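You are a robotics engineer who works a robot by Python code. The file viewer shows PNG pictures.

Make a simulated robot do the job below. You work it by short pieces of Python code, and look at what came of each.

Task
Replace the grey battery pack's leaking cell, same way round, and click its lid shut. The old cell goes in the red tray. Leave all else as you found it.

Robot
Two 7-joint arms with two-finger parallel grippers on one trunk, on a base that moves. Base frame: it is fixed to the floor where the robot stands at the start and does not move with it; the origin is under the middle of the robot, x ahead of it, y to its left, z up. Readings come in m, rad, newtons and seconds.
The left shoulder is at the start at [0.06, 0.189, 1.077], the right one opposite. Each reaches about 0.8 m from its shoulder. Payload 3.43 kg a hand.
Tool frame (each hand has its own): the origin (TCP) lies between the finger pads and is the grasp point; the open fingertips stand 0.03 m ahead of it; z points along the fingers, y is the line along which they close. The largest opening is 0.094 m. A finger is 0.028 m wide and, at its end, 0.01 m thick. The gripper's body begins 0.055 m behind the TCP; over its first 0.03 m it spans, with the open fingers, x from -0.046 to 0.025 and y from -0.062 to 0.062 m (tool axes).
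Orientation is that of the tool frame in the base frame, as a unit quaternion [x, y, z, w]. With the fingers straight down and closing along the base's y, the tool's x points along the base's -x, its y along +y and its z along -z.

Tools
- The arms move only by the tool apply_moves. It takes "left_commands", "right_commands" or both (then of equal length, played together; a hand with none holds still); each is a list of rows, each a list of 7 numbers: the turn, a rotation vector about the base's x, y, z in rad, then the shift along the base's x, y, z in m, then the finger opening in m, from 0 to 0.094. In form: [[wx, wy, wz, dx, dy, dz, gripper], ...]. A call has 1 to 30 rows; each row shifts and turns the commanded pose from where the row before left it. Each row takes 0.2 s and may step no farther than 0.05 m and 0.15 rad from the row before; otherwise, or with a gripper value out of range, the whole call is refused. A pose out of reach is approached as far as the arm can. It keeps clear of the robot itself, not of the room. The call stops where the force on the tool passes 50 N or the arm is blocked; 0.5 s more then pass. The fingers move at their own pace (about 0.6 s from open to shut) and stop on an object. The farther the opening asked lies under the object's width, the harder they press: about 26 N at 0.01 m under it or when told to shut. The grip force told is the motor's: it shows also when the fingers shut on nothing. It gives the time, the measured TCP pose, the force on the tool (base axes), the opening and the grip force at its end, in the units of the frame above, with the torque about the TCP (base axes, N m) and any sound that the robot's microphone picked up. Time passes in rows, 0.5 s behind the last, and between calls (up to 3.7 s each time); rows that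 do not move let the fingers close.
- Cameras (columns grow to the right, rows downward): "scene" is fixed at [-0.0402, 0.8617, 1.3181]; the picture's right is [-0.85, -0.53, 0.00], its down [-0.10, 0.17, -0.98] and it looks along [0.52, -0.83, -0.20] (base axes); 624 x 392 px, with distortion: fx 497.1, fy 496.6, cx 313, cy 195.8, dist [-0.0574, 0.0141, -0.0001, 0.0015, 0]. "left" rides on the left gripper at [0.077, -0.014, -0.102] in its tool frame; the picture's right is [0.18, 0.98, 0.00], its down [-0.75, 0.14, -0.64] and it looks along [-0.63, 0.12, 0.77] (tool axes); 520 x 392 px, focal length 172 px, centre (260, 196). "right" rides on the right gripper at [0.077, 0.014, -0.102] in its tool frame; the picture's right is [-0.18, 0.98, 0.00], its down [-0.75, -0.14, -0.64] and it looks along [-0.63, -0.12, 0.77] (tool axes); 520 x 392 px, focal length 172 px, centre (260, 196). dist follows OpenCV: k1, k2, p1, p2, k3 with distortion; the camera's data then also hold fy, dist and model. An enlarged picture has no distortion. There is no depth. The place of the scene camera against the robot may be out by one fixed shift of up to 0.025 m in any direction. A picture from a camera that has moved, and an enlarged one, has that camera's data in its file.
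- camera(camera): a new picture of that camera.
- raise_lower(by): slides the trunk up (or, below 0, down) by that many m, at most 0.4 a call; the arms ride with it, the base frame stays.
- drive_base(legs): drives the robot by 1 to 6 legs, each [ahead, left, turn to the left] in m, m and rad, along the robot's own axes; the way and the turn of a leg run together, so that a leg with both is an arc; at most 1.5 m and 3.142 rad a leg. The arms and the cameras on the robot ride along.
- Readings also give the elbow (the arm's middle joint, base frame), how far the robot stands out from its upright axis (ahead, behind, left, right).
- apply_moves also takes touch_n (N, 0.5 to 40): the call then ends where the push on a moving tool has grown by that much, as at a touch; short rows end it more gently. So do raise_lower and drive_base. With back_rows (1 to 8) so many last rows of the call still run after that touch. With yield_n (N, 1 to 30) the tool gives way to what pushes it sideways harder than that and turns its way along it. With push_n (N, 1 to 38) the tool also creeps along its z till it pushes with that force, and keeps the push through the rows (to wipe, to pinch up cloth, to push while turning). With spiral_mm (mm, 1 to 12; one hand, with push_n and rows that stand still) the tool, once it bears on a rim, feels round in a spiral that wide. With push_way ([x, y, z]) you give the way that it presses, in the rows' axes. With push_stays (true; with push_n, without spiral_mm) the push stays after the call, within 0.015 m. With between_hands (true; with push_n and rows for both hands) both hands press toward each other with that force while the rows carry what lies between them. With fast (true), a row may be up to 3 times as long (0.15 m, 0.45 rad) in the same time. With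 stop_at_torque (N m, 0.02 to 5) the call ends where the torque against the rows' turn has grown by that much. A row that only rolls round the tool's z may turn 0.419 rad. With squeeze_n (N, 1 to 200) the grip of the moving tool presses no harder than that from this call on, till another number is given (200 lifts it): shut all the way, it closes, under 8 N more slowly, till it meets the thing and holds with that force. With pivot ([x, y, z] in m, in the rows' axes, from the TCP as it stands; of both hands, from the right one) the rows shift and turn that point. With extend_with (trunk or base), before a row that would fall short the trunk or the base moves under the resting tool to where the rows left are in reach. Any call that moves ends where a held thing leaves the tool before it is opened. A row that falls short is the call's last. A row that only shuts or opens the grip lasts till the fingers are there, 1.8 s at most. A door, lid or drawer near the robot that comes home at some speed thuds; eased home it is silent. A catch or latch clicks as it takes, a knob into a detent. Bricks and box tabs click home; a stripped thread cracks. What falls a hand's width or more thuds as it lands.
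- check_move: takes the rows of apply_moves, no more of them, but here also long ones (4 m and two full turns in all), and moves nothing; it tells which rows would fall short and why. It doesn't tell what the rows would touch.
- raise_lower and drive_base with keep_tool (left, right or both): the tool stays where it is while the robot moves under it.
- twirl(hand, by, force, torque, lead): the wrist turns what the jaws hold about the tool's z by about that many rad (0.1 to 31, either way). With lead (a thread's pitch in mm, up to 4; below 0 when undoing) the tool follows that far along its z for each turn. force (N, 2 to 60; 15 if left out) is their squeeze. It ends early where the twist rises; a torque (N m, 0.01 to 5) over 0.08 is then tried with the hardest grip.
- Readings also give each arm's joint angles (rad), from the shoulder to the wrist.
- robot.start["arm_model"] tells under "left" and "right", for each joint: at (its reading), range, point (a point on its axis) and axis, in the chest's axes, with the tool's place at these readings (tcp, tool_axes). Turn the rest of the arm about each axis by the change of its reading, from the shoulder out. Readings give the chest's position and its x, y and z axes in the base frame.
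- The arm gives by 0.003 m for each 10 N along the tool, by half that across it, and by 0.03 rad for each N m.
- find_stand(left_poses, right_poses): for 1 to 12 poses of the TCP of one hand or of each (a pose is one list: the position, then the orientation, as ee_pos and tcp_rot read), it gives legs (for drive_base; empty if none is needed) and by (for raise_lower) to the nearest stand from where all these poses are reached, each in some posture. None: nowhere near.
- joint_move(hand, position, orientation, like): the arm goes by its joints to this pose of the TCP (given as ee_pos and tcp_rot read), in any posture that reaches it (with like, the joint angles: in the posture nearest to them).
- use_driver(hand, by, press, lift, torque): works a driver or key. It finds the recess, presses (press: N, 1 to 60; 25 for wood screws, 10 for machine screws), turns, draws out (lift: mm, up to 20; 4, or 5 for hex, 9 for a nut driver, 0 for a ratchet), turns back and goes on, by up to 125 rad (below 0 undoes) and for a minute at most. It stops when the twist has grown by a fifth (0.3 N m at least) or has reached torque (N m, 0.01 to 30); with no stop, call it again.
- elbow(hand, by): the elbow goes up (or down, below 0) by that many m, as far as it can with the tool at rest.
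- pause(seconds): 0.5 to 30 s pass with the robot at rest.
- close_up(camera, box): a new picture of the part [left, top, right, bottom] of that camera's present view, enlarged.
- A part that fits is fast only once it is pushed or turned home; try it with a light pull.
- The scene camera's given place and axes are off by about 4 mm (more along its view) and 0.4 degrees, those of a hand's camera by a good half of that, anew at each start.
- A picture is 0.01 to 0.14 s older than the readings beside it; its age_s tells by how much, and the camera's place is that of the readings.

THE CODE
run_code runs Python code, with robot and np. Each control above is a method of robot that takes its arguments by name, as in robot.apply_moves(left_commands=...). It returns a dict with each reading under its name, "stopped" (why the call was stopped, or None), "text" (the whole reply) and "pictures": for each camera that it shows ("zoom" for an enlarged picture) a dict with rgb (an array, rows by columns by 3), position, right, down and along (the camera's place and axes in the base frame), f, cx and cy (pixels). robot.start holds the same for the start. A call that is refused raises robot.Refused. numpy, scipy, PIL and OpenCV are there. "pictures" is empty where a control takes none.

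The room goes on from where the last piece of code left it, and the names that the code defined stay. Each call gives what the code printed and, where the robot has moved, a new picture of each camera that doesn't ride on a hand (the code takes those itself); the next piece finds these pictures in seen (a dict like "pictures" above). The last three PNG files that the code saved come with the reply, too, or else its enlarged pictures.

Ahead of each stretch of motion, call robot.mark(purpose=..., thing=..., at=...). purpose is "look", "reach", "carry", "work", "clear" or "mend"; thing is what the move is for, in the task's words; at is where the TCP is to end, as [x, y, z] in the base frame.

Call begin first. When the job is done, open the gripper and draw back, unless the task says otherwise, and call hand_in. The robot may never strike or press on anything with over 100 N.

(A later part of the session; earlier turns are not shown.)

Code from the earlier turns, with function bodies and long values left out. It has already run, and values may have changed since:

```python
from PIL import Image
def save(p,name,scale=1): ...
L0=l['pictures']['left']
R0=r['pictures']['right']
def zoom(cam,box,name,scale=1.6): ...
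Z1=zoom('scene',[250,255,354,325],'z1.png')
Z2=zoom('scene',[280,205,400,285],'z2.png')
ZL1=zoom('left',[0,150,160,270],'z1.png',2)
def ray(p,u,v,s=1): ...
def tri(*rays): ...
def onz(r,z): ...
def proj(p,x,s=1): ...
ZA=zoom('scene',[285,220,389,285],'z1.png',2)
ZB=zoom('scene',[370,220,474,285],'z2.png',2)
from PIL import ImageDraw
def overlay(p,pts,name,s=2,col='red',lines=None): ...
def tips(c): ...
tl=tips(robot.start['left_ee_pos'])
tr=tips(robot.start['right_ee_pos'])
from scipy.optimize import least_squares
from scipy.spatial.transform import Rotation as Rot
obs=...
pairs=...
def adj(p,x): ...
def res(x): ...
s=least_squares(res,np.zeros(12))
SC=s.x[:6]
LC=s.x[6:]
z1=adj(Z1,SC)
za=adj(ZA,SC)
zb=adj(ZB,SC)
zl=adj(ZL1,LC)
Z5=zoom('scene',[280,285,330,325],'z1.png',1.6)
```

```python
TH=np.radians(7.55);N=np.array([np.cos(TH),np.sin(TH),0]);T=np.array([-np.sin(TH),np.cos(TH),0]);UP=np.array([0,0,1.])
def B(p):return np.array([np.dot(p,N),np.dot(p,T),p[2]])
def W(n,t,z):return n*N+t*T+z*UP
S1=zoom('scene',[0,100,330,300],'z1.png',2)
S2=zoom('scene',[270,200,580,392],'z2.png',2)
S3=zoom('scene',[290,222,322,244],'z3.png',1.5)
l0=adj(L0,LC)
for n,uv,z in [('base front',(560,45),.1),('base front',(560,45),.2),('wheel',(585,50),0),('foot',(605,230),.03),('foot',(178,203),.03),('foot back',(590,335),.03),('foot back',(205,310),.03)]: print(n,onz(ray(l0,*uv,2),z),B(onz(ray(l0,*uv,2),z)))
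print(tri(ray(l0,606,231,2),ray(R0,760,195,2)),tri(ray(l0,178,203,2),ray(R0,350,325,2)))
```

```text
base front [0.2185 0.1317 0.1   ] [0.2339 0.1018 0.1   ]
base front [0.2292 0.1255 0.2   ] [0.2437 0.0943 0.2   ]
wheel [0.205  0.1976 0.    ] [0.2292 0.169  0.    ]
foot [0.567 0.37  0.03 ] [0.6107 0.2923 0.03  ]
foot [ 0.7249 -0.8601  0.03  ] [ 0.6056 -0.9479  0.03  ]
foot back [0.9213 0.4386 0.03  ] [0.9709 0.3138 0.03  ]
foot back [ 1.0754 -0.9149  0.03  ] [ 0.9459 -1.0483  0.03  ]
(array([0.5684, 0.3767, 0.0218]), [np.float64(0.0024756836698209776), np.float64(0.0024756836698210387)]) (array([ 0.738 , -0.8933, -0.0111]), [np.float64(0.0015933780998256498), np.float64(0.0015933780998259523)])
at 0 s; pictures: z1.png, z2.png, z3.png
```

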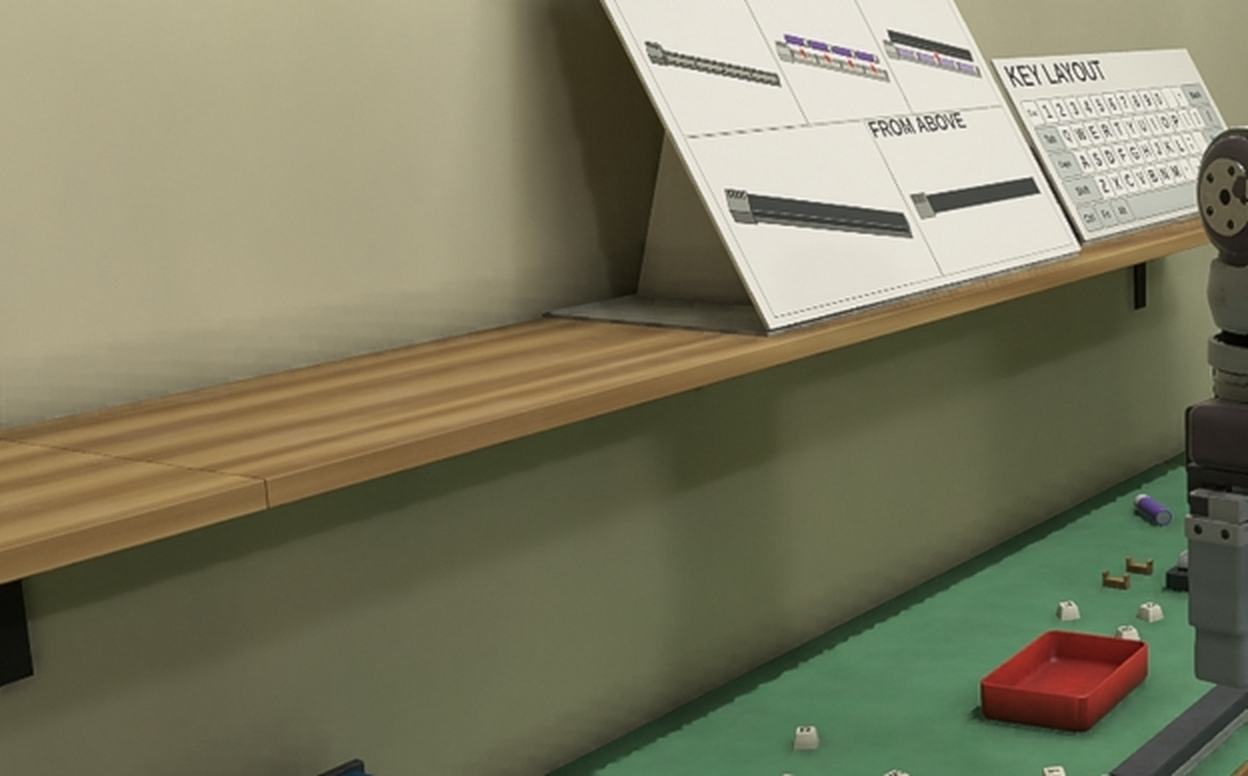

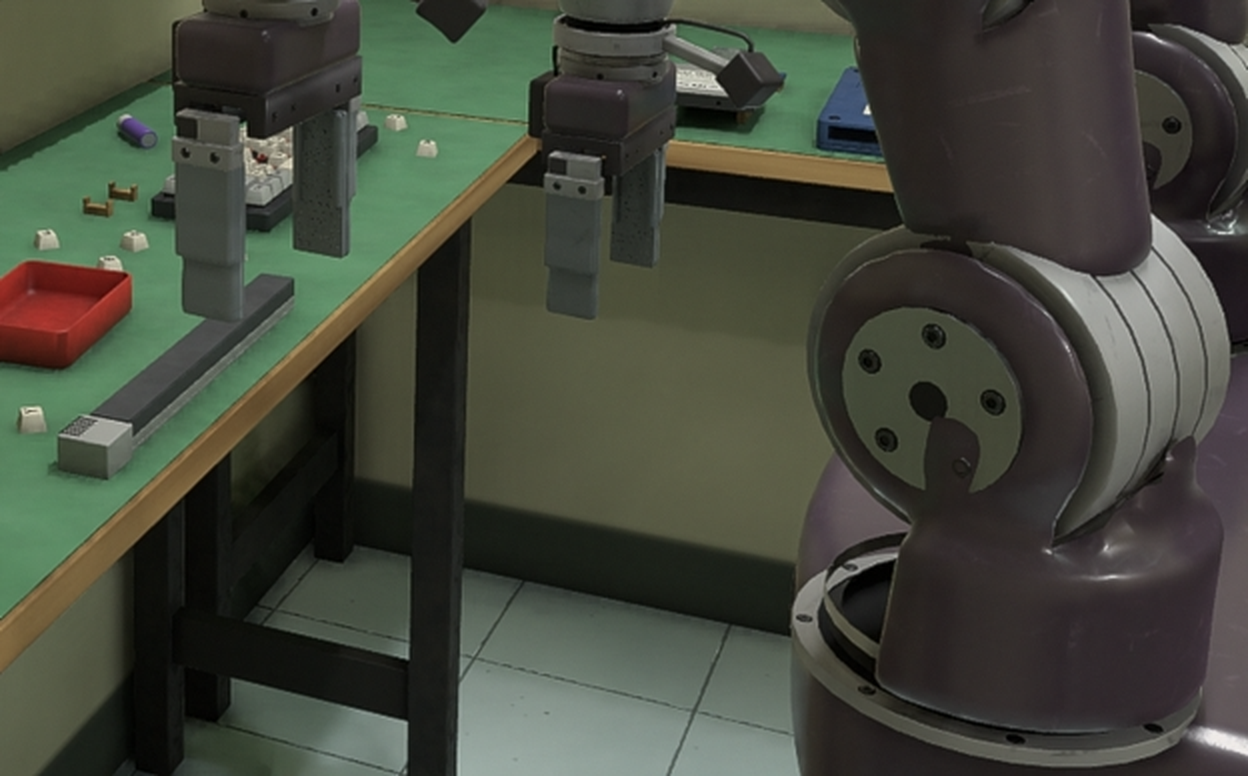

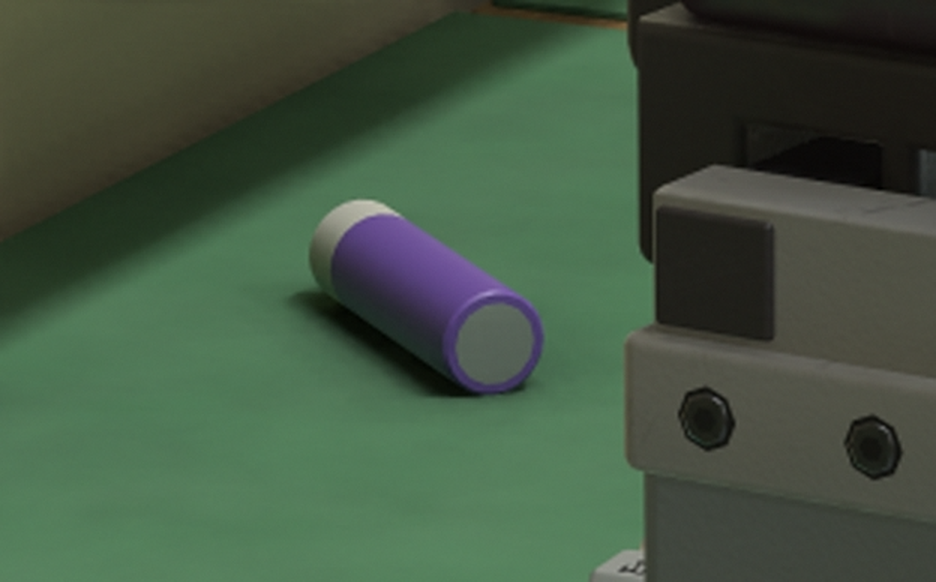

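```python
s1=adj(S1,SC);s3=adj(S3,SC)
def onplane(r,nv,d):
    o,v=r;return o+v*(d-o@nv)/(v@nv)
for uv in [(550,772),(1180,452)]: print('wall',B(onz(ray(s1,*uv,2),.8)))
for uv in [(0,428),(545,314)]: print('shelf back',B(onplane(ray(s1,*uv,2),N,0.98)))
for z in (1.16,1.17,1.18,1.19,1.2):
    print(z,[B(onz(ray(s1,*uv,2),z)) for uv in [(0,549),(266,480),(770,338),(1195,226),(0,438)]])
print('cell',B(onz(ray(s3,494,342,1.5),.809)),B(onz(ray(s3,357,249,1.5),.809)))
print('diam',100/1.5/s3['f']*np.dot(onz(ray(s3,494,342,1.5),.809)-s3['position'],s3['along']))
# shelf front edge in left cam
for uv in [(30,742),(30,768),(980,752),(980,776)]:
    print([B(onplane(ray(l0,*uv,2),N,d)) for d in (0.75,0.8)])
```

```text
wall [ 0.9858 -0.0486  0.8   ]
wall [ 0.9794 -1.0733  0.8   ]
shelf back [0.98   0.2989 1.1198]
shelf back [ 0.98   -0.0677  1.1205]
1.16 [array([0.6427, 0.5112, 1.16  ]), array([0.6405, 0.4184, 1.16  ]), array([0.6528, 0.1161, 1.16  ]), array([ 0.6549, -0.4028,  1.16  ]), array([0.7882, 0.4174, 1.16  ])]
1.17 [array([0.609 , 0.5317, 1.17  ]), array([0.6069, 0.4445, 1.17  ]), array([0.6185, 0.1605, 1.17  ]), array([ 0.6204, -0.3271,  1.17  ]), array([0.7457, 0.4435, 1.17  ])]
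1.18 [array([0.5752, 0.5522, 1.18  ]), array([0.5733, 0.4706, 1.18  ]), array([0.5841, 0.2049, 1.18  ]), array([ 0.5859, -0.2514,  1.18  ]), array([0.7031, 0.4697, 1.18  ])]
1.19 [array([0.5415, 0.5727, 1.19  ]), array([0.5396, 0.4967, 1.19  ]), array([0.5497, 0.2492, 1.19  ]), array([ 0.5514, -0.1757,  1.19  ]), array([0.6606, 0.4959, 1.19  ])]
1.2 [array([0.5077, 0.5931, 1.2   ]), array([0.506 , 0.5228, 1.2   ]), array([0.5154, 0.2936, 1.2   ]), array([ 0.5169, -0.1   ,  1.2   ]), array([0.618, 0.522, 1.2  ])]
cell [ 0.8617 -0.7801  0.809 ] [ 0.9075 -0.822   0.809 ]
diam 0.01652491573718478
[array([ 0.75  , -0.3487,  1.1046]), array([ 0.8   , -0.3936,  1.1008])]
[array([ 0.75  , -0.3339,  1.1187]), array([ 0.8   , -0.3771,  1.1166])]
[array([0.75  , 0.4515, 1.1057]), array([0.8   , 0.5031, 1.102 ])]
[array([0.75  , 0.4363, 1.1198]), array([0.8   , 0.486 , 1.1179])]
at 0 s; pictures: none, as the robot has not moved
```

```python
AM=robot.start['arm_model']
RD=Rot.from_quat([0,1,0,0])
def ori(psi,lean=0):
    # yaw psi (deg, bench frame); lean>0: wrist leans to the camera side (tool +x)
    return Rot.from_euler('z',TH+np.radians(psi))*RD*Rot.from_euler('y',-np.radians(lean))
def fk(h,q):
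    m=AM[h];R=np.eye(3);t=np.zeros(3);pts=[]
    for i in range(7):
        p=np.array(m['point'][i]);a=np.array(m['axis'][i]);a=a/np.linalg.norm(a)
        pts.append(R@p+t)
        Ri=Rot.from_rotvec(a*(q[i]-m['at'][i])).as_matrix()
        t=t+R@(p-Ri@p);R=R@Ri
    return R@np.array(m['tcp'])+t,R@np.array(m['tool_axes']).T,np.array(pts)
def ik(h,pos,R,stand,q0=None):
    n,t,zc=stand;Rb=Rot.from_euler('z',TH);o=W(n,t,zc)
    pl=Rb.inv().apply(pos-o);Rl=Rb.inv()*R
    q0=np.array(AM[h]['at'] if q0 is None else q0);rg=np.array(AM[h]['range'])
    def f(q):
        p,Rq,_=fk(h,q)
        return np.r_[(p-pl)*100,(Rot.from_matrix(Rq)*Rl.inv()).as_rotvec()*20,(q-q0)*0.03]
    s=least_squares(f,np.clip(q0,rg[:,0]+1e-3,rg[:,1]-1e-3),bounds=(rg[:,0],rg[:,1]))
    p,Rq,pts=fk(h,s.x)
    return s.x,np.linalg.norm(s.fun[:3])/100,np.linalg.norm(s.fun[3:6])/20,np.array([B(Rb.apply(x)+o) for x in pts])
def tcp_from_tip(tip,R):return tip-R.apply([0,0,0.03])
print(B(ori(90,20).apply([0,0,1])),B(ori(90,20).apply([1,0,0])))
K=[('left','head',(0.592,-0.143,0.824),-90,0),('left','head hi',(0.592,-0.12,0.92),-90,0),
('right','lid',(0.592,-0.21,0.817),90,20),('right','lid hi',(0.592,-0.25,0.90),90,20),('right','liddown',(0.597,-0.53,0.808),90,20),('right','lid mid',(0.597,-0.62,0.804),90,0),
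('right','cell1',(0.592,-0.195,0.81),90,0),('right','cell4',(0.592,-0.40,0.81),90,0),('right','tray',(0.725,-0.32,0.815),90,0),
('right','spare',(0.885,-0.801,0.808),137.5,-27),('right','ins1',(0.592,-0.195,0.816),90,-27),('right','ins4',(0.592,-0.40,0.816),90,-27),
('right','spareB',(0.885,-0.801,0.808),-42.5,27),('right','ins1B',(0.592,-0.195,0.816),-90,27),('right','ins4B',(0.592,-0.40,0.816),-90,27)]
for stand in [(0.28,-0.22,1.076),(0.28,-0.25,1.13)]:
    print(stand);q={'left':None,'right':None}
    for h,nm,tip,psi,ln in K:
        R=ori(psi,ln)
        if nm=='spareB':q[h]=None
        qq,e1,e2,pts=ik(h,tcp_from_tip(W(*tip),R),R,stand,q[h]);q[h]=qq
        print(f'{nm:8s}',np.round(qq,2),round(e1,4),round(e2,3),'elbow',np.round(pts[3],3),'wrist',np.round(pts[5],3))
```

```text
[-0.      0.342  -0.9397] [ 0.     -0.9397 -0.342 ]
(0.28, -0.22, 1.076)
head     [-0.42  0.25  0.58  2.08  0.    0.24 -1.15] 0.0 0.0 elbow [ 0.502 -0.103  1.313] wrist [ 0.592 -0.143  1.059]
head hi  [-0.34  0.    0.41  2.17  0.    0.56 -1.23] 0.0 0.0 elbow [ 0.43  -0.063  1.366] wrist [ 0.592 -0.12   1.155]
lid      [-0.44 -0.22  1.39  1.5   0.8   0.45 -1.86] 0.0 0.0 elbow [ 0.452 -0.356  1.262] wrist [ 0.592 -0.29   1.038]
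lid hi   [-0.3  -0.31  1.04  1.81  0.63  0.59 -1.79] 0.0 0.0 elbow [ 0.417 -0.384  1.323] wrist [ 0.592 -0.33   1.121]
liddown  [ 0.66  0.1   1.12  1.46  0.42  0.72 -2.59] 0.0 0.0 elbow [ 0.478 -0.518  1.256] wrist [ 0.597 -0.61   1.029]
lid mid  [ 0.69  0.07  1.15  1.42 -0.    0.51 -2.26] 0.0 0.0 elbow [ 0.471 -0.517  1.258] wrist [ 0.597 -0.62   1.039]
cell1    [-0.7   0.04  1.14  1.44  0.    0.52 -0.87] 0.0 0.0 elbow [ 0.466 -0.301  1.263] wrist [ 0.592 -0.195  1.045]
cell4    [-0.03 -0.2   1.23  1.74  0.    0.37 -1.54] 0.0 0.0 elbow [ 0.461 -0.404  1.284] wrist [ 0.592 -0.4    1.045]
tray     [-0.23  0.29  0.96  1.25  0.    0.64 -1.35] 0.0 0.0 elbow [ 0.54  -0.362  1.246] wrist [ 0.725 -0.32   1.05 ]
spare    [ 0.6   1.22  0.29  0.53 -0.11  0.64 -2.93] 0.0 0.0 elbow [ 0.594 -0.584  1.108] wrist [ 0.806 -0.729  1.017]
ins1     [-0.9   0.5   0.72  1.37 -0.35  0.96 -0.41] 0.0 0.0 elbow [ 0.486 -0.222  1.238] wrist [ 0.592 -0.088  1.025]
ins4     [-0.43  0.11  0.98  1.79 -0.78  0.63 -0.42] 0.0 0.0 elbow [ 0.497 -0.336  1.277] wrist [ 0.592 -0.293  1.025]
spareB   [ 0.6   1.34 -0.06  0.83 -0.12  0.57  0.23] 0.0 0.0 elbow [ 0.6   -0.587  1.126] wrist [ 0.806 -0.729  1.017]
ins1B    [-0.9   0.71  0.31  1.66 -0.37  0.88  2.77] 0.0 0.0 elbow [ 0.498 -0.207  1.252] wrist [ 0.592 -0.088  1.025]
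ins4B    [-0.43  0.35  0.61  2.03 -0.92  0.55  2.88] 0.0 0.0 elbow [ 0.525 -0.324  1.288] wrist [ 0.592 -0.293  1.025]
(0.28, -0.25, 1.13)
head     [-0.31  0.54  0.42  2.18 -0.78 -0.   -0.48] 0.0 0.0 elbow [ 0.559 -0.132  1.329] wrist [ 0.592 -0.143  1.059]
head hi  [-0.23  0.25  0.27  2.33 -0.    0.29 -1.34] 0.0 0.0 elbow [ 0.484 -0.095  1.404] wrist [ 0.592 -0.12   1.155]
lid      [-0.53  0.74  0.24  2.16 -1.05 -0.35  0.01] 0.0 0.0 elbow [ 0.561 -0.308  1.308] wrist [ 0.592 -0.29   1.038]
lid hi   [-0.4   0.55  0.01  2.42 -1.64 -0.32  0.5 ] 0.0 0.0 elbow [ 0.52  -0.361  1.382] wrist [ 0.592 -0.33   1.121]
liddown  [ 0.59  0.88  0.05  2.19 -2.2  -0.36  0.04] 0.0 0.0 elbow [ 0.564 -0.589  1.299] wrist [ 0.597 -0.61   1.029]
lid mid  [ 0.62  0.99 -0.21  2.33 -2.86 -0.04  0.67] 0.0005 0.012 elbow [ 0.557 -0.594  1.308] wrist [ 0.594 -0.621  1.039]
cell1    [-0.77  1.02 -0.26  2.21  0.01  0.18 -0.81] 0.0 0.0 elbow [ 0.533 -0.251  1.305] wrist [ 0.592 -0.195  1.045]
cell4    [-0.15  0.91 -0.14  2.52 -0.   -0.14 -1.42] 0.0 0.0 elbow [ 0.597 -0.399  1.318] wrist [ 0.592 -0.4    1.045]
tray     [-0.3   1.09 -0.29  2.    0.    0.35 -1.28] 0.0 0.0 elbow [ 0.604 -0.357  1.292] wrist [ 0.725 -0.32   1.05 ]
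spare    [ 0.56  1.54 -0.35  1.06 -0.2   0.43 -2.79] 0.0 0.0 elbow [ 0.61  -0.607  1.162] wrist [ 0.806 -0.729  1.017]
ins1     [-0.94  1.14 -0.19  1.78 -0.37  0.83 -0.32] 0.0 0.0 elbow [ 0.511 -0.2    1.26 ] wrist [ 0.592 -0.088  1.025]
ins4     [-0.52  0.82  0.17  2.19 -1.12  0.45  0.08] 0.0 0.0 elbow [ 0.571 -0.305  1.297] wrist [ 0.592 -0.293  1.025]
spareB   [ 0.56  1.37 -0.01  0.89 -0.2   0.43  0.35] 0.0 0.0 elbow [ 0.609 -0.606  1.16 ] wrist [ 0.806 -0.729  1.017]
ins1B    [-0.94  0.91  0.29  1.51 -0.36  0.87  2.81] 0.0 0.0 elbow [ 0.506 -0.207  1.255] wrist [ 0.592 -0.088  1.025]
ins4B    [-0.52  0.49  0.73  1.84 -0.93  0.51  3.  ] 0.0 0.0 elbow [ 0.544 -0.321  1.292] wrist [ 0.592 -0.293  1.025]
at 0 s; pictures: none, as the robot has not moved
```

```python
ST=dict(robot.start)
def upd(r):
    ST.update({k:v for k,v in r.items() if k not in('pictures',)});return r
def pose(h):return np.array(ST[h+'_ee_pos']),Rot.from_quat(ST[h+'_tcp_rot'])
def tip(h):
    p,R=pose(h);return p+R.apply([0,0,0.03])
def show(r=None):
    if r is not None:
        print('stopped:',r['stopped'],{k:v for k,v in r.items() if not k.startswith(('left_','right_','chest','trunk','stands','robot x')) and k not in('text','pictures','stopped')})
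    for h in('left','right'):
        p,R=pose(h)
        print(h,'tip',B(tip(h)),'z',np.round(B(R.apply([0,0,1])),3),'y',np.round(B(R.apply([0,1,0])),3),'F',np.round(B(ST[h+'_contact_force']),1),'M',np.round(B(ST[h+'_moment']),2),'w',ST[h+'_width'],'g',ST[h+'_gripper_force'],'q',ST[h+'_joint angles'])
tgt=W(0.265,-0.245,0)-np.array([0.0018,0.0002,0])
leg=Rot.from_euler('z',-TH/2).apply(tgt)
robot.mark(purpose='reach',thing="grey battery pack's lid",at=W(0.613,-0.469,0.947).tolist())
r=upd(robot.drive_base(legs=[[float(leg[0]),float(leg[1]),float(TH-0.001)]]))
print(r['text']);show(r)
def cam(h,name=None,s=2):
    p=robot.camera(camera=h)['pictures'][h]
    if name:save(p,name,s)
    return p
L1=cam('left','l.png');R1=cam('right','r.png')
```

```text
time: 2.4
left_ee_pos: [0.6764, -0.0782, 1.0343]
left_tcp_rot: [-0.066, 0.998, 0.0, 0.0]
left_contact_force: [-0.7, -0.4, 0.9]
left_moment: [-0.01, 0.02, 0.02]
left_width: 0.094
left_gripper_force: 0.1
left_joint angles: [-0.302, 0.187, 0.183, 1.819, 0.0, 0.955, 0.302]
left_elbow: [0.4408, -0.0388, 1.3684]
right_ee_pos: [0.6606, -0.3877, 0.9486]
right_tcp_rot: [-0.067, 0.998, 0.0, -0.001]
right_contact_force: [0.2, -0.3, 0.4]
right_moment: [-0.01, -0.01, 0.0]
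right_width: 0.0941
right_gripper_force: 0.1
right_joint angles: [0.119, 0.141, 0.267, 2.183, 0.002, 0.55, -0.12]
right_elbow: [0.4902, -0.3896, 1.3672]
trunk travel left (down, up): [-0.649, 0.341]
robot x, y, heading: [0.2883, -0.2119, 0.133]
stands out: [0.453, 0.251, 0.271, 0.285]
chest position: [0.2878, -0.212, 1.0764]
chest axes: [[0.9913, 0.1315, 0.0], [-0.1315, 0.9913, -0.0005], [-0.0001, 0.0005, 1.0]]
stopped: None {'time': 2.4}
left tip [ 0.6603 -0.1664  1.0043] z [ 0.  0. -1.] y [-0.  1.  0.] F [-0.7 -0.3  0.9] M [-0.01  0.02  0.02] w 0.094 g 0.1 q [-0.302, 0.187, 0.183, 1.819, 0.0, 0.955, 0.302]
right tip [ 0.6039 -0.4711  0.9186] z [-0.002  0.    -1.   ] y [-0.002  1.     0.   ] F [ 0.2 -0.3  0.4] M [-0.01 -0.01  0.  ] w 0.0941 g 0.1 q [0.119, 0.141, 0.267, 2.183, 0.002, 0.55, -0.12]
at 2 s; pictures: scene, l.png, r.png
```

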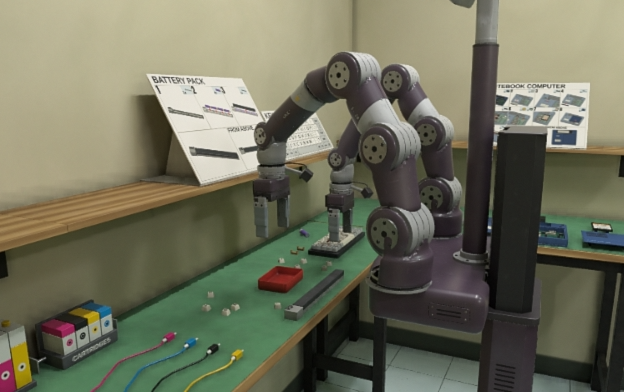

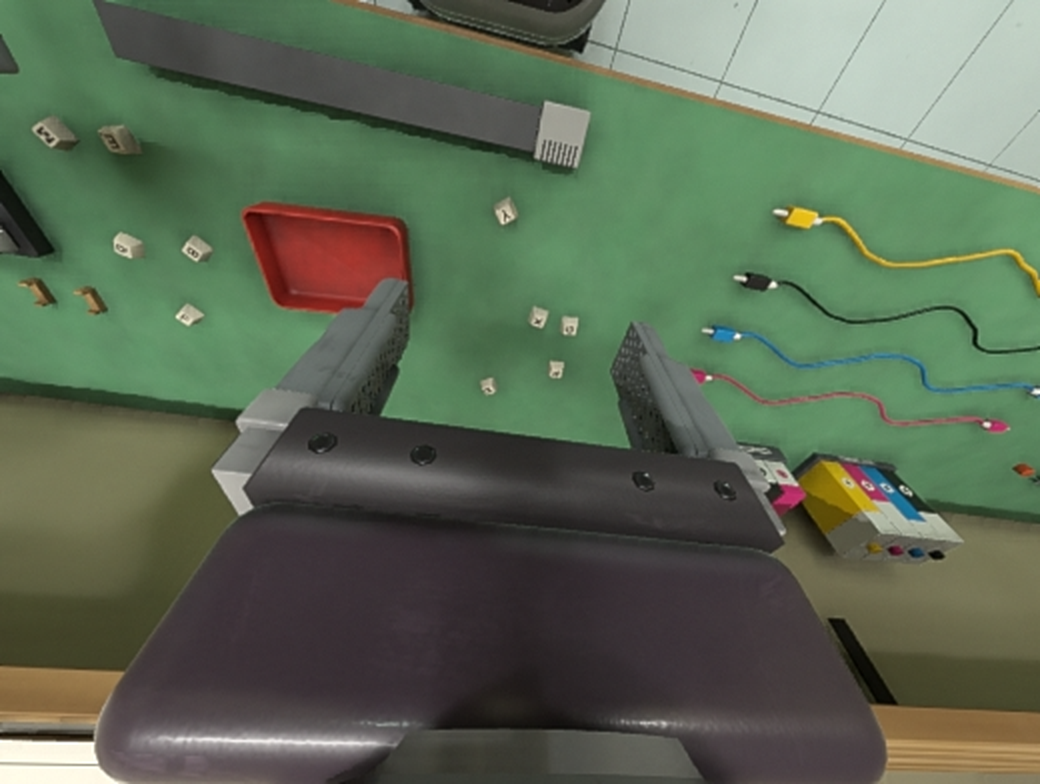

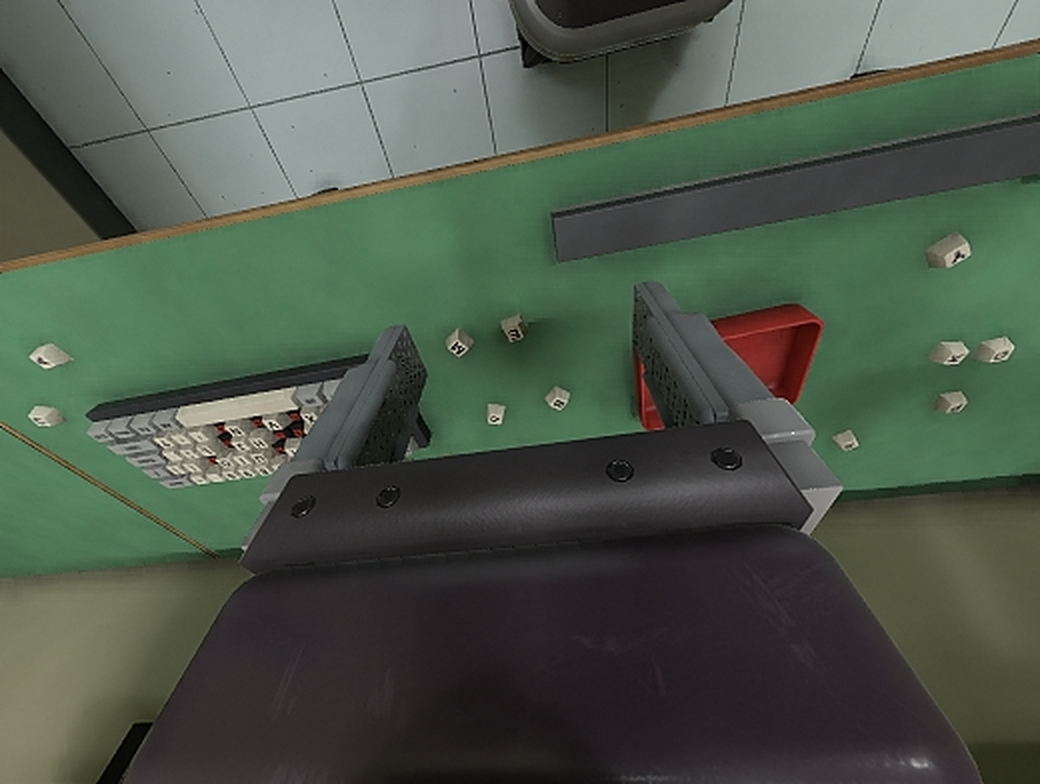

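```python
LA=zoom('left',[220,35,340,125],'z1.png',2)
LB=zoom('left',[10,0,170,120],'z2.png',2)
RA=zoom('right',[210,90,330,180],'z3.png',2)
```

```text
at 2 s; pictures: z1.png, z2.png, z3.png
```

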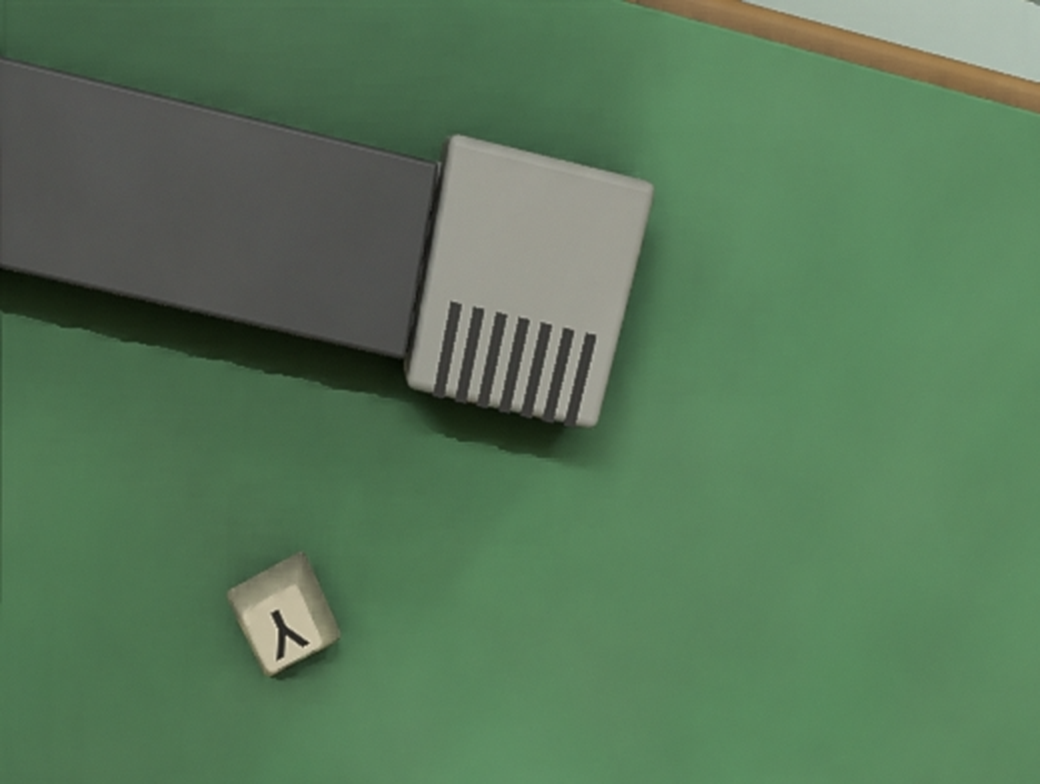

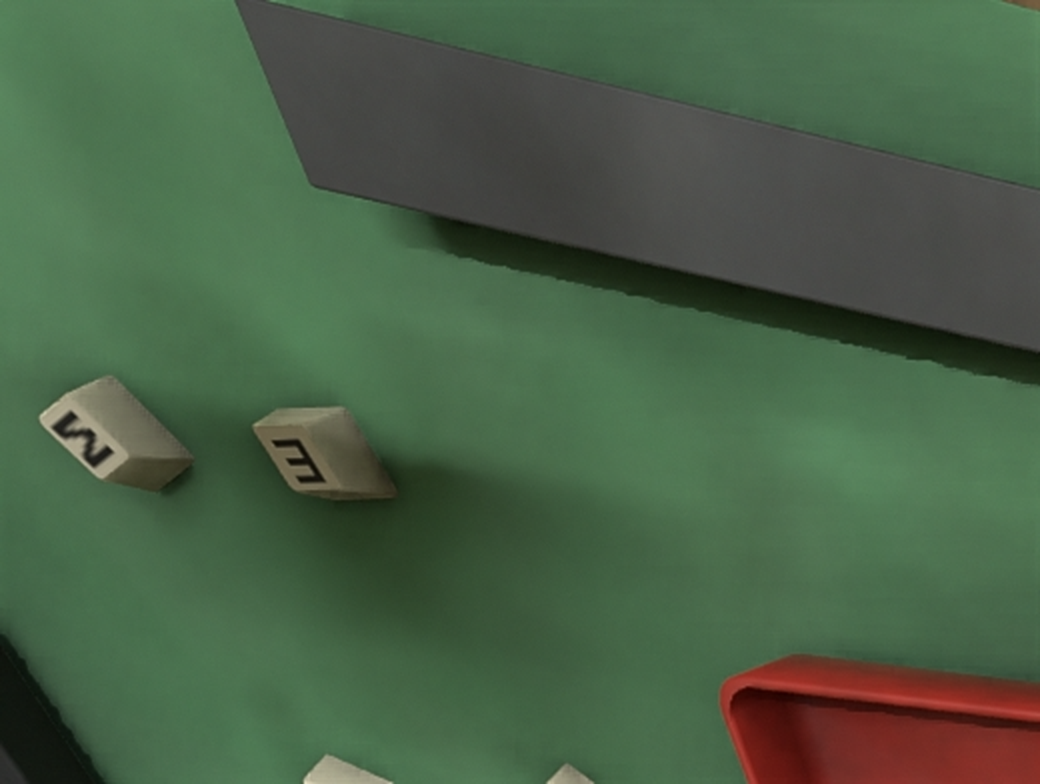

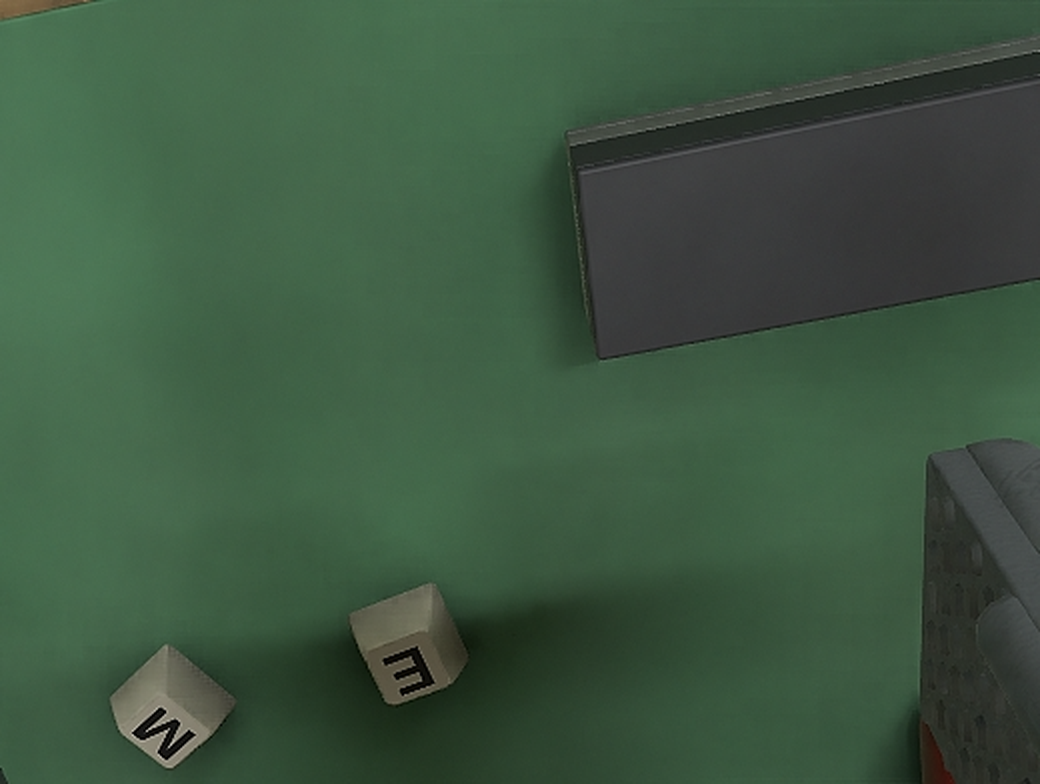

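```python
def TB(*rs):
    x,e=tri(*rs);return B(x),np.round(e,4)
print('lid far back',TB(ray(LB,311,186,2),ray(RA,599,359,2)))
print('E',TB(ray(LB,297,461,2),ray(RA,408,670,2)))
print('M',TB(ray(LB,83,440,2),ray(RA,164,735,2)))
print('Y',TB(ray(LA,286,632,2),ray(R1,958,256,2)))
z5=adj(Z5,SC)
print('head front near',TB(ray(LA,654,184,2),ray(z5,372,424,1.6)))
print('lid near back',TB(ray(LA,403,358,2),ray(z5,304,301,1.6)))
for z in (.822,.826):
  for n,p,uv in [('lid nf',LA,(438,163)),('lid nb',LA,(403,358)),('h1',LA,(451,134)),('h2',LA,(655,183)),('h3',LA,(596,429)),('h4',LA,(407,387)),('lid fb',LB,(311,186)),('lid fb',RA,(599,359)),('lid ff',RA,(580,171)),('lid f',R1,(1039,122)),('lid b',R1,(1039,174))]:
    print(n,B(onz(ray(p,*uv,2),z)))
for uv in [(243,208),(407,220),(412,315),(277,307)]:print('tray',B(onz(ray(L1,*uv,2),.829)))
```

```text
lid far back (array([ 0.6103, -0.4461,  0.8206]), array([0.0001, 0.0001]))
E (array([ 0.6651, -0.4869,  0.8077]), array([0.0005, 0.0005]))
M (array([ 0.6706, -0.5359,  0.8067]), array([0.001, 0.001]))
Y (array([ 0.6591, -0.1783,  0.8119]), array([0.0004, 0.0004]))
head front near (array([ 0.5793, -0.1298,  0.8214]), array([0.0002, 0.0002]))
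lid near back (array([ 0.6096, -0.1654,  0.8218]), array([0.0004, 0.0004]))
lid nf [ 0.5834 -0.165   0.822 ]
lid nb [ 0.6099 -0.1652  0.822 ]
h1 [ 0.5796 -0.1638  0.822 ]
h2 [ 0.5794 -0.1297  0.822 ]
h3 [ 0.6138 -0.1293  0.822 ]
h4 [ 0.6139 -0.1636  0.822 ]
lid fb [ 0.6101 -0.4449  0.822 ]
lid fb [ 0.6099 -0.4462  0.822 ]
lid ff [ 0.5832 -0.4458  0.822 ]
lid f [ 0.5839 -0.1908  0.822 ]
lid b [ 0.6108 -0.1731  0.822 ]
lid nf [ 0.5835 -0.1652  0.826 ]
lid nb [ 0.6096 -0.1654  0.826 ]
h1 [ 0.5796 -0.164   0.826 ]
h2 [ 0.5795 -0.1303  0.826 ]
h3 [ 0.6134 -0.13    0.826 ]
h4 [ 0.6135 -0.1638  0.826 ]
lid fb [ 0.6098 -0.4415  0.826 ]
lid fb [ 0.6084 -0.4464  0.826 ]
lid ff [ 0.5823 -0.446   0.826 ]
lid f [ 0.5829 -0.1955  0.826 ]
lid b [ 0.6094 -0.178   0.826 ]
tray [ 0.6884 -0.3868  0.829 ]
tray [ 0.6732 -0.2575  0.829 ]
tray [ 0.7596 -0.2546  0.829 ]
tray [ 0.7749 -0.3824  0.829 ]
at 2 s; pictures: none, as the robot has not moved
```

```python
from scipy.spatial.transform import Slerp
from scipy.interpolate import PchipInterpolator
GR={'left':0.094,'right':0.094}
def plan(h,wps,n=None,g=None,v=0.035,w=0.12,gfrom=0.0):
    # wps: list of (tip in bench coords, Rot or None); smooth path from the measured pose
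    p0,R0_=pose(h);P=[tip(h)];Rs=[R0_]
    for t_,R in wps:P.append(W(*t_));Rs.append(Rs[-1] if R is None else R)
    c=[0]
    for i in range(1,len(P)):c.append(c[-1]+max(np.linalg.norm(P[i]-P[i-1])/v,(Rs[i]*Rs[i-1].inv()).magnitude()/w,0.5))
    c=np.array(c);f=PchipInterpolator(c,np.array(P));sl=Slerp(c,Rot.concatenate(Rs))
    nn=n or max(1,int(np.ceil(c[-1]*1.1)))
    while True:
        u=np.linspace(0,1,nn+1);s_=np.clip((0.6*u+0.4*(3*u**2-2*u**3))*c[-1],0,c[-1])
        Rr=sl(s_);X=f(s_)-Rr.apply([0,0,0.03]);rows=[]
        for i in range(nn):
            gg=GR[h] if (g is None or i/nn<gfrom) else g
            rows.append([*map(float,(Rr[i+1]*Rr[i].inv()).as_rotvec()),*map(float,X[i+1]-X[i]),float(gg)])
        a=np.array(rows)
        if n or (np.linalg.norm(a[:,:3],axis=1).max()<0.148 and np.linalg.norm(a[:,3:6],axis=1).max()<0.049):return rows
        nn+=1
def run(left=None,right=None,**kw):
    if left:kw['left_commands']=left;GR['left']=left[-1][6]
    if right:kw['right_commands']=right;GR['right']=right[-1][6]
    r=upd(robot.apply_moves(**kw));show(r);return r
def mark(purpose,thing,t_,R):robot.mark(purpose=purpose,thing=thing,at=[float(x) for x in tcp_from_tip(W(*t_),R)])
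NP=0.5967
RL=ori(-90);RR=ori(90,20)
a=plan('left',[((NP,-0.1465,0.85),RL)],n=15,g=0.0)
b=plan('right',[((NP,-0.24,0.85),RR)],n=15,g=0.045)
print(robot.check_move(left_commands=a,right_commands=b)['text'])
```

```text
every row is in reach
at 2 s; pictures: scene
```

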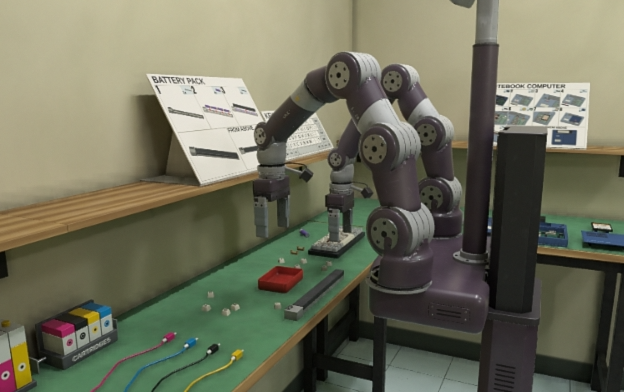

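```python
mark('reach',"grey battery pack's lid",(NP,-0.24,0.85),RR)
r=run(a,b)
L2=cam('left','l.png');R2=cam('right','r.png')
S4=zoom('scene',[250,180,410,330],'z1.png')
```

```text
stopped: None {'time': 6.5, "left joints allow a turn about the tool's z of": [1.745, -4.189], "right joints allow a turn about the tool's z of": [5.411, -1.222]}
left tip [ 0.5984 -0.1463  0.8501] z [-0.003  0.    -1.   ] y [ 1.    -0.    -0.003] F [0.9 0.2 0.1] M [ 0.01 -0.   -0.01] w 0.0001 g 20.0 q [-0.302, 0.236, 0.485, 2.07, 0.0, 0.353, -1.269]
right tip [ 0.5981 -0.2392  0.8492] z [-0.001  0.342 -0.94 ] y [-1.     0.003  0.002] F [0.4 0.2 0.8] M [ 0.   -0.04  0.01] w 0.0445 g 0.1 q [-0.398, 0.079, 0.846, 1.792, 0.873, 0.422, -1.972]
at 7 s; pictures: scene, l.png, r.png, z1.png
```

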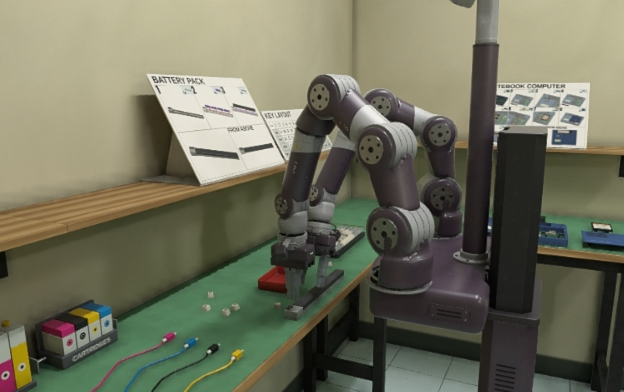

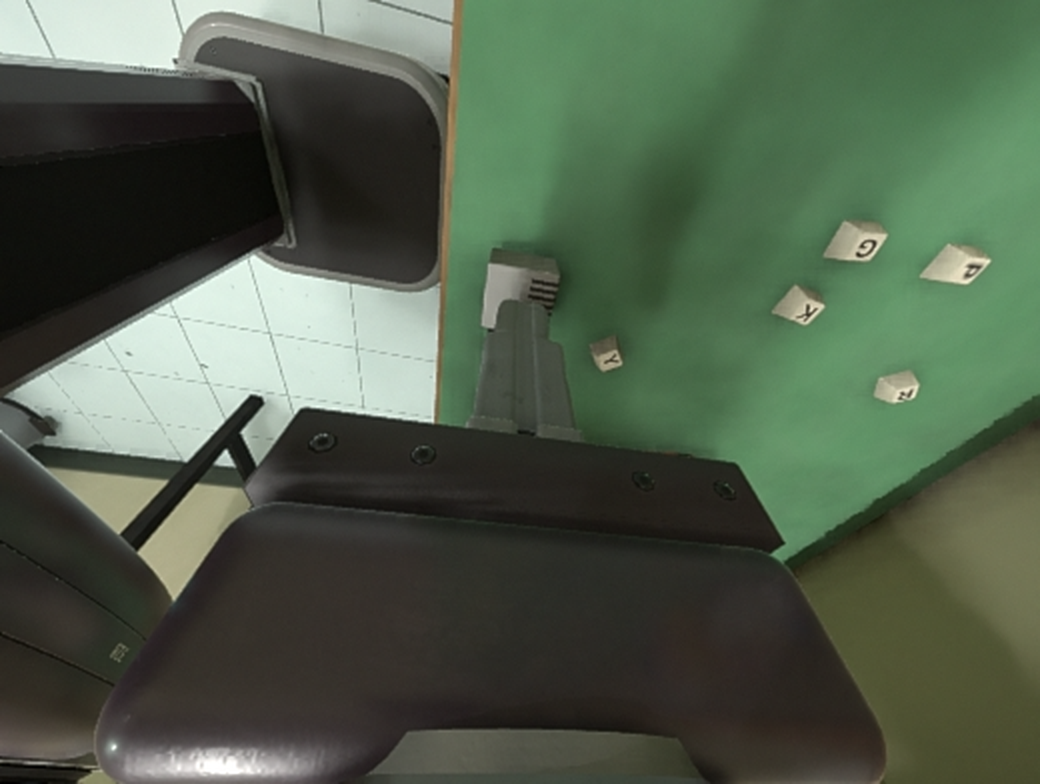

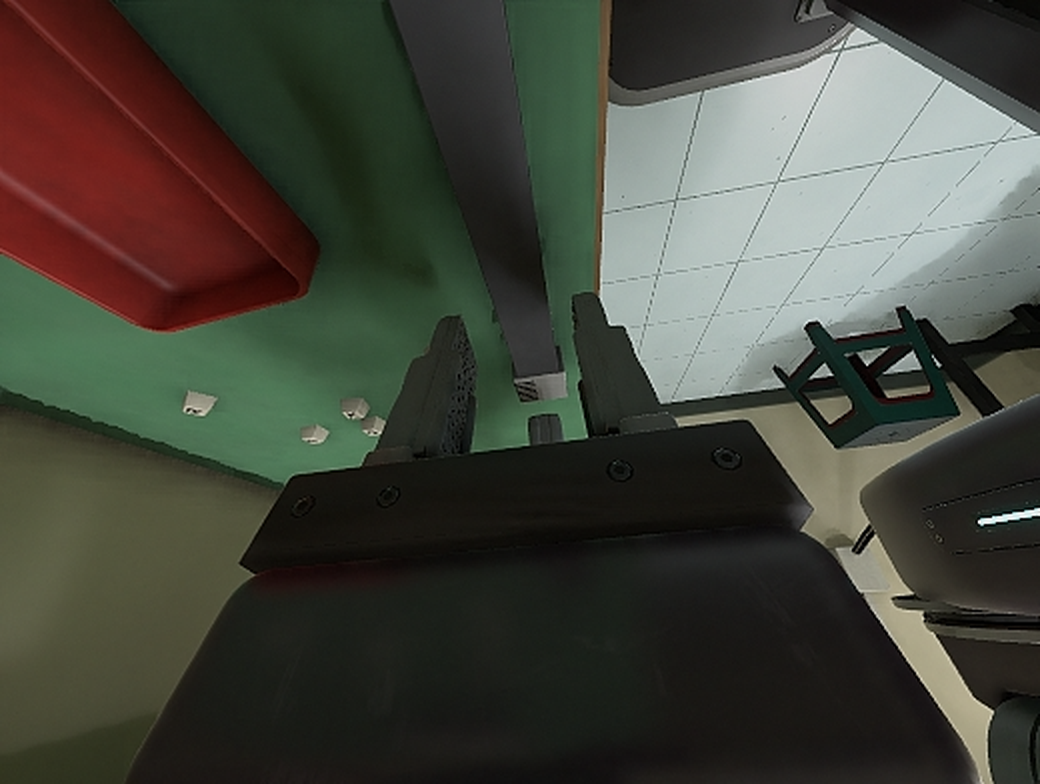

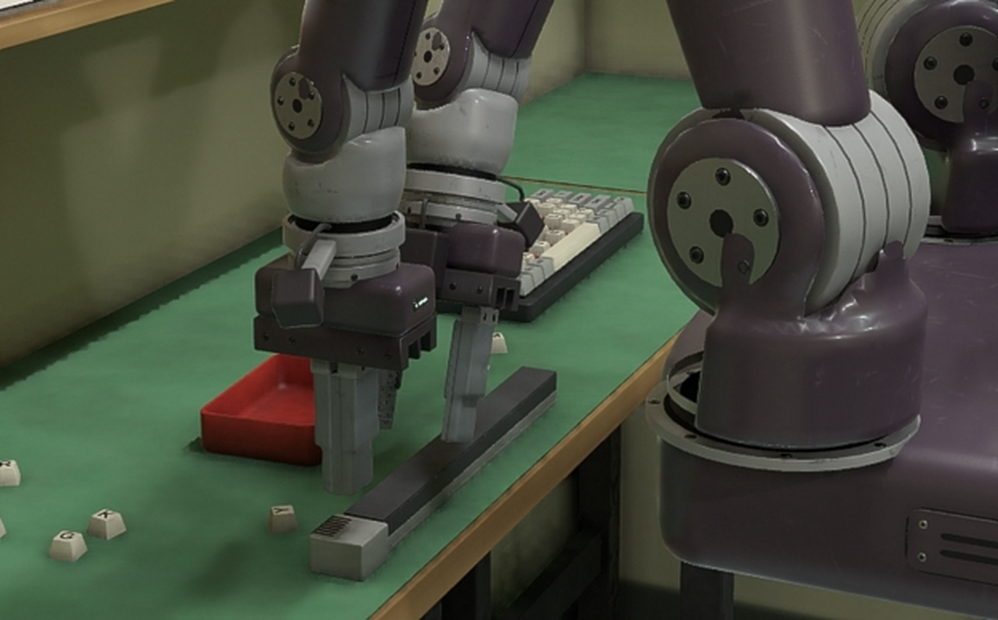

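```python
LC1=zoom('left',[215,110,305,178],'z1.png',2)
RC1=zoom('right',[205,135,325,225],'z2.png',2)
def box_pts(n0,n1,t0,t1,z):return [W(n0,t0,z),W(n1,t0,z),W(n1,t1,z),W(n0,t1,z)]
def fpts(h):
    p,R=pose(h);w=ST[h+'_width']/2
    return [p+R.apply([sx*0.014,sy*ww,0.03]) for sx in(1,-1) for sy in(-1,1) for ww in(w,w+0.01)]
head=box_pts(.5795,.6138,-.1295,-.1637,.821);lid=box_pts(.5834,.61,-.165,-.446,.8215)
overlay(LC1,head+lid+fpts('left'),'z1.png');overlay(RC1,head+lid+fpts('right')+fpts('left'),'z2.png')
SC1=zoom('scene',[275,275,345,325],'z3.png');overlay(adj(SC1,SC),head+lid+fpts('right')+fpts('left'),'z3.png')
```

```text
at 7 s; pictures: z1.png, z2.png, z3.png
```

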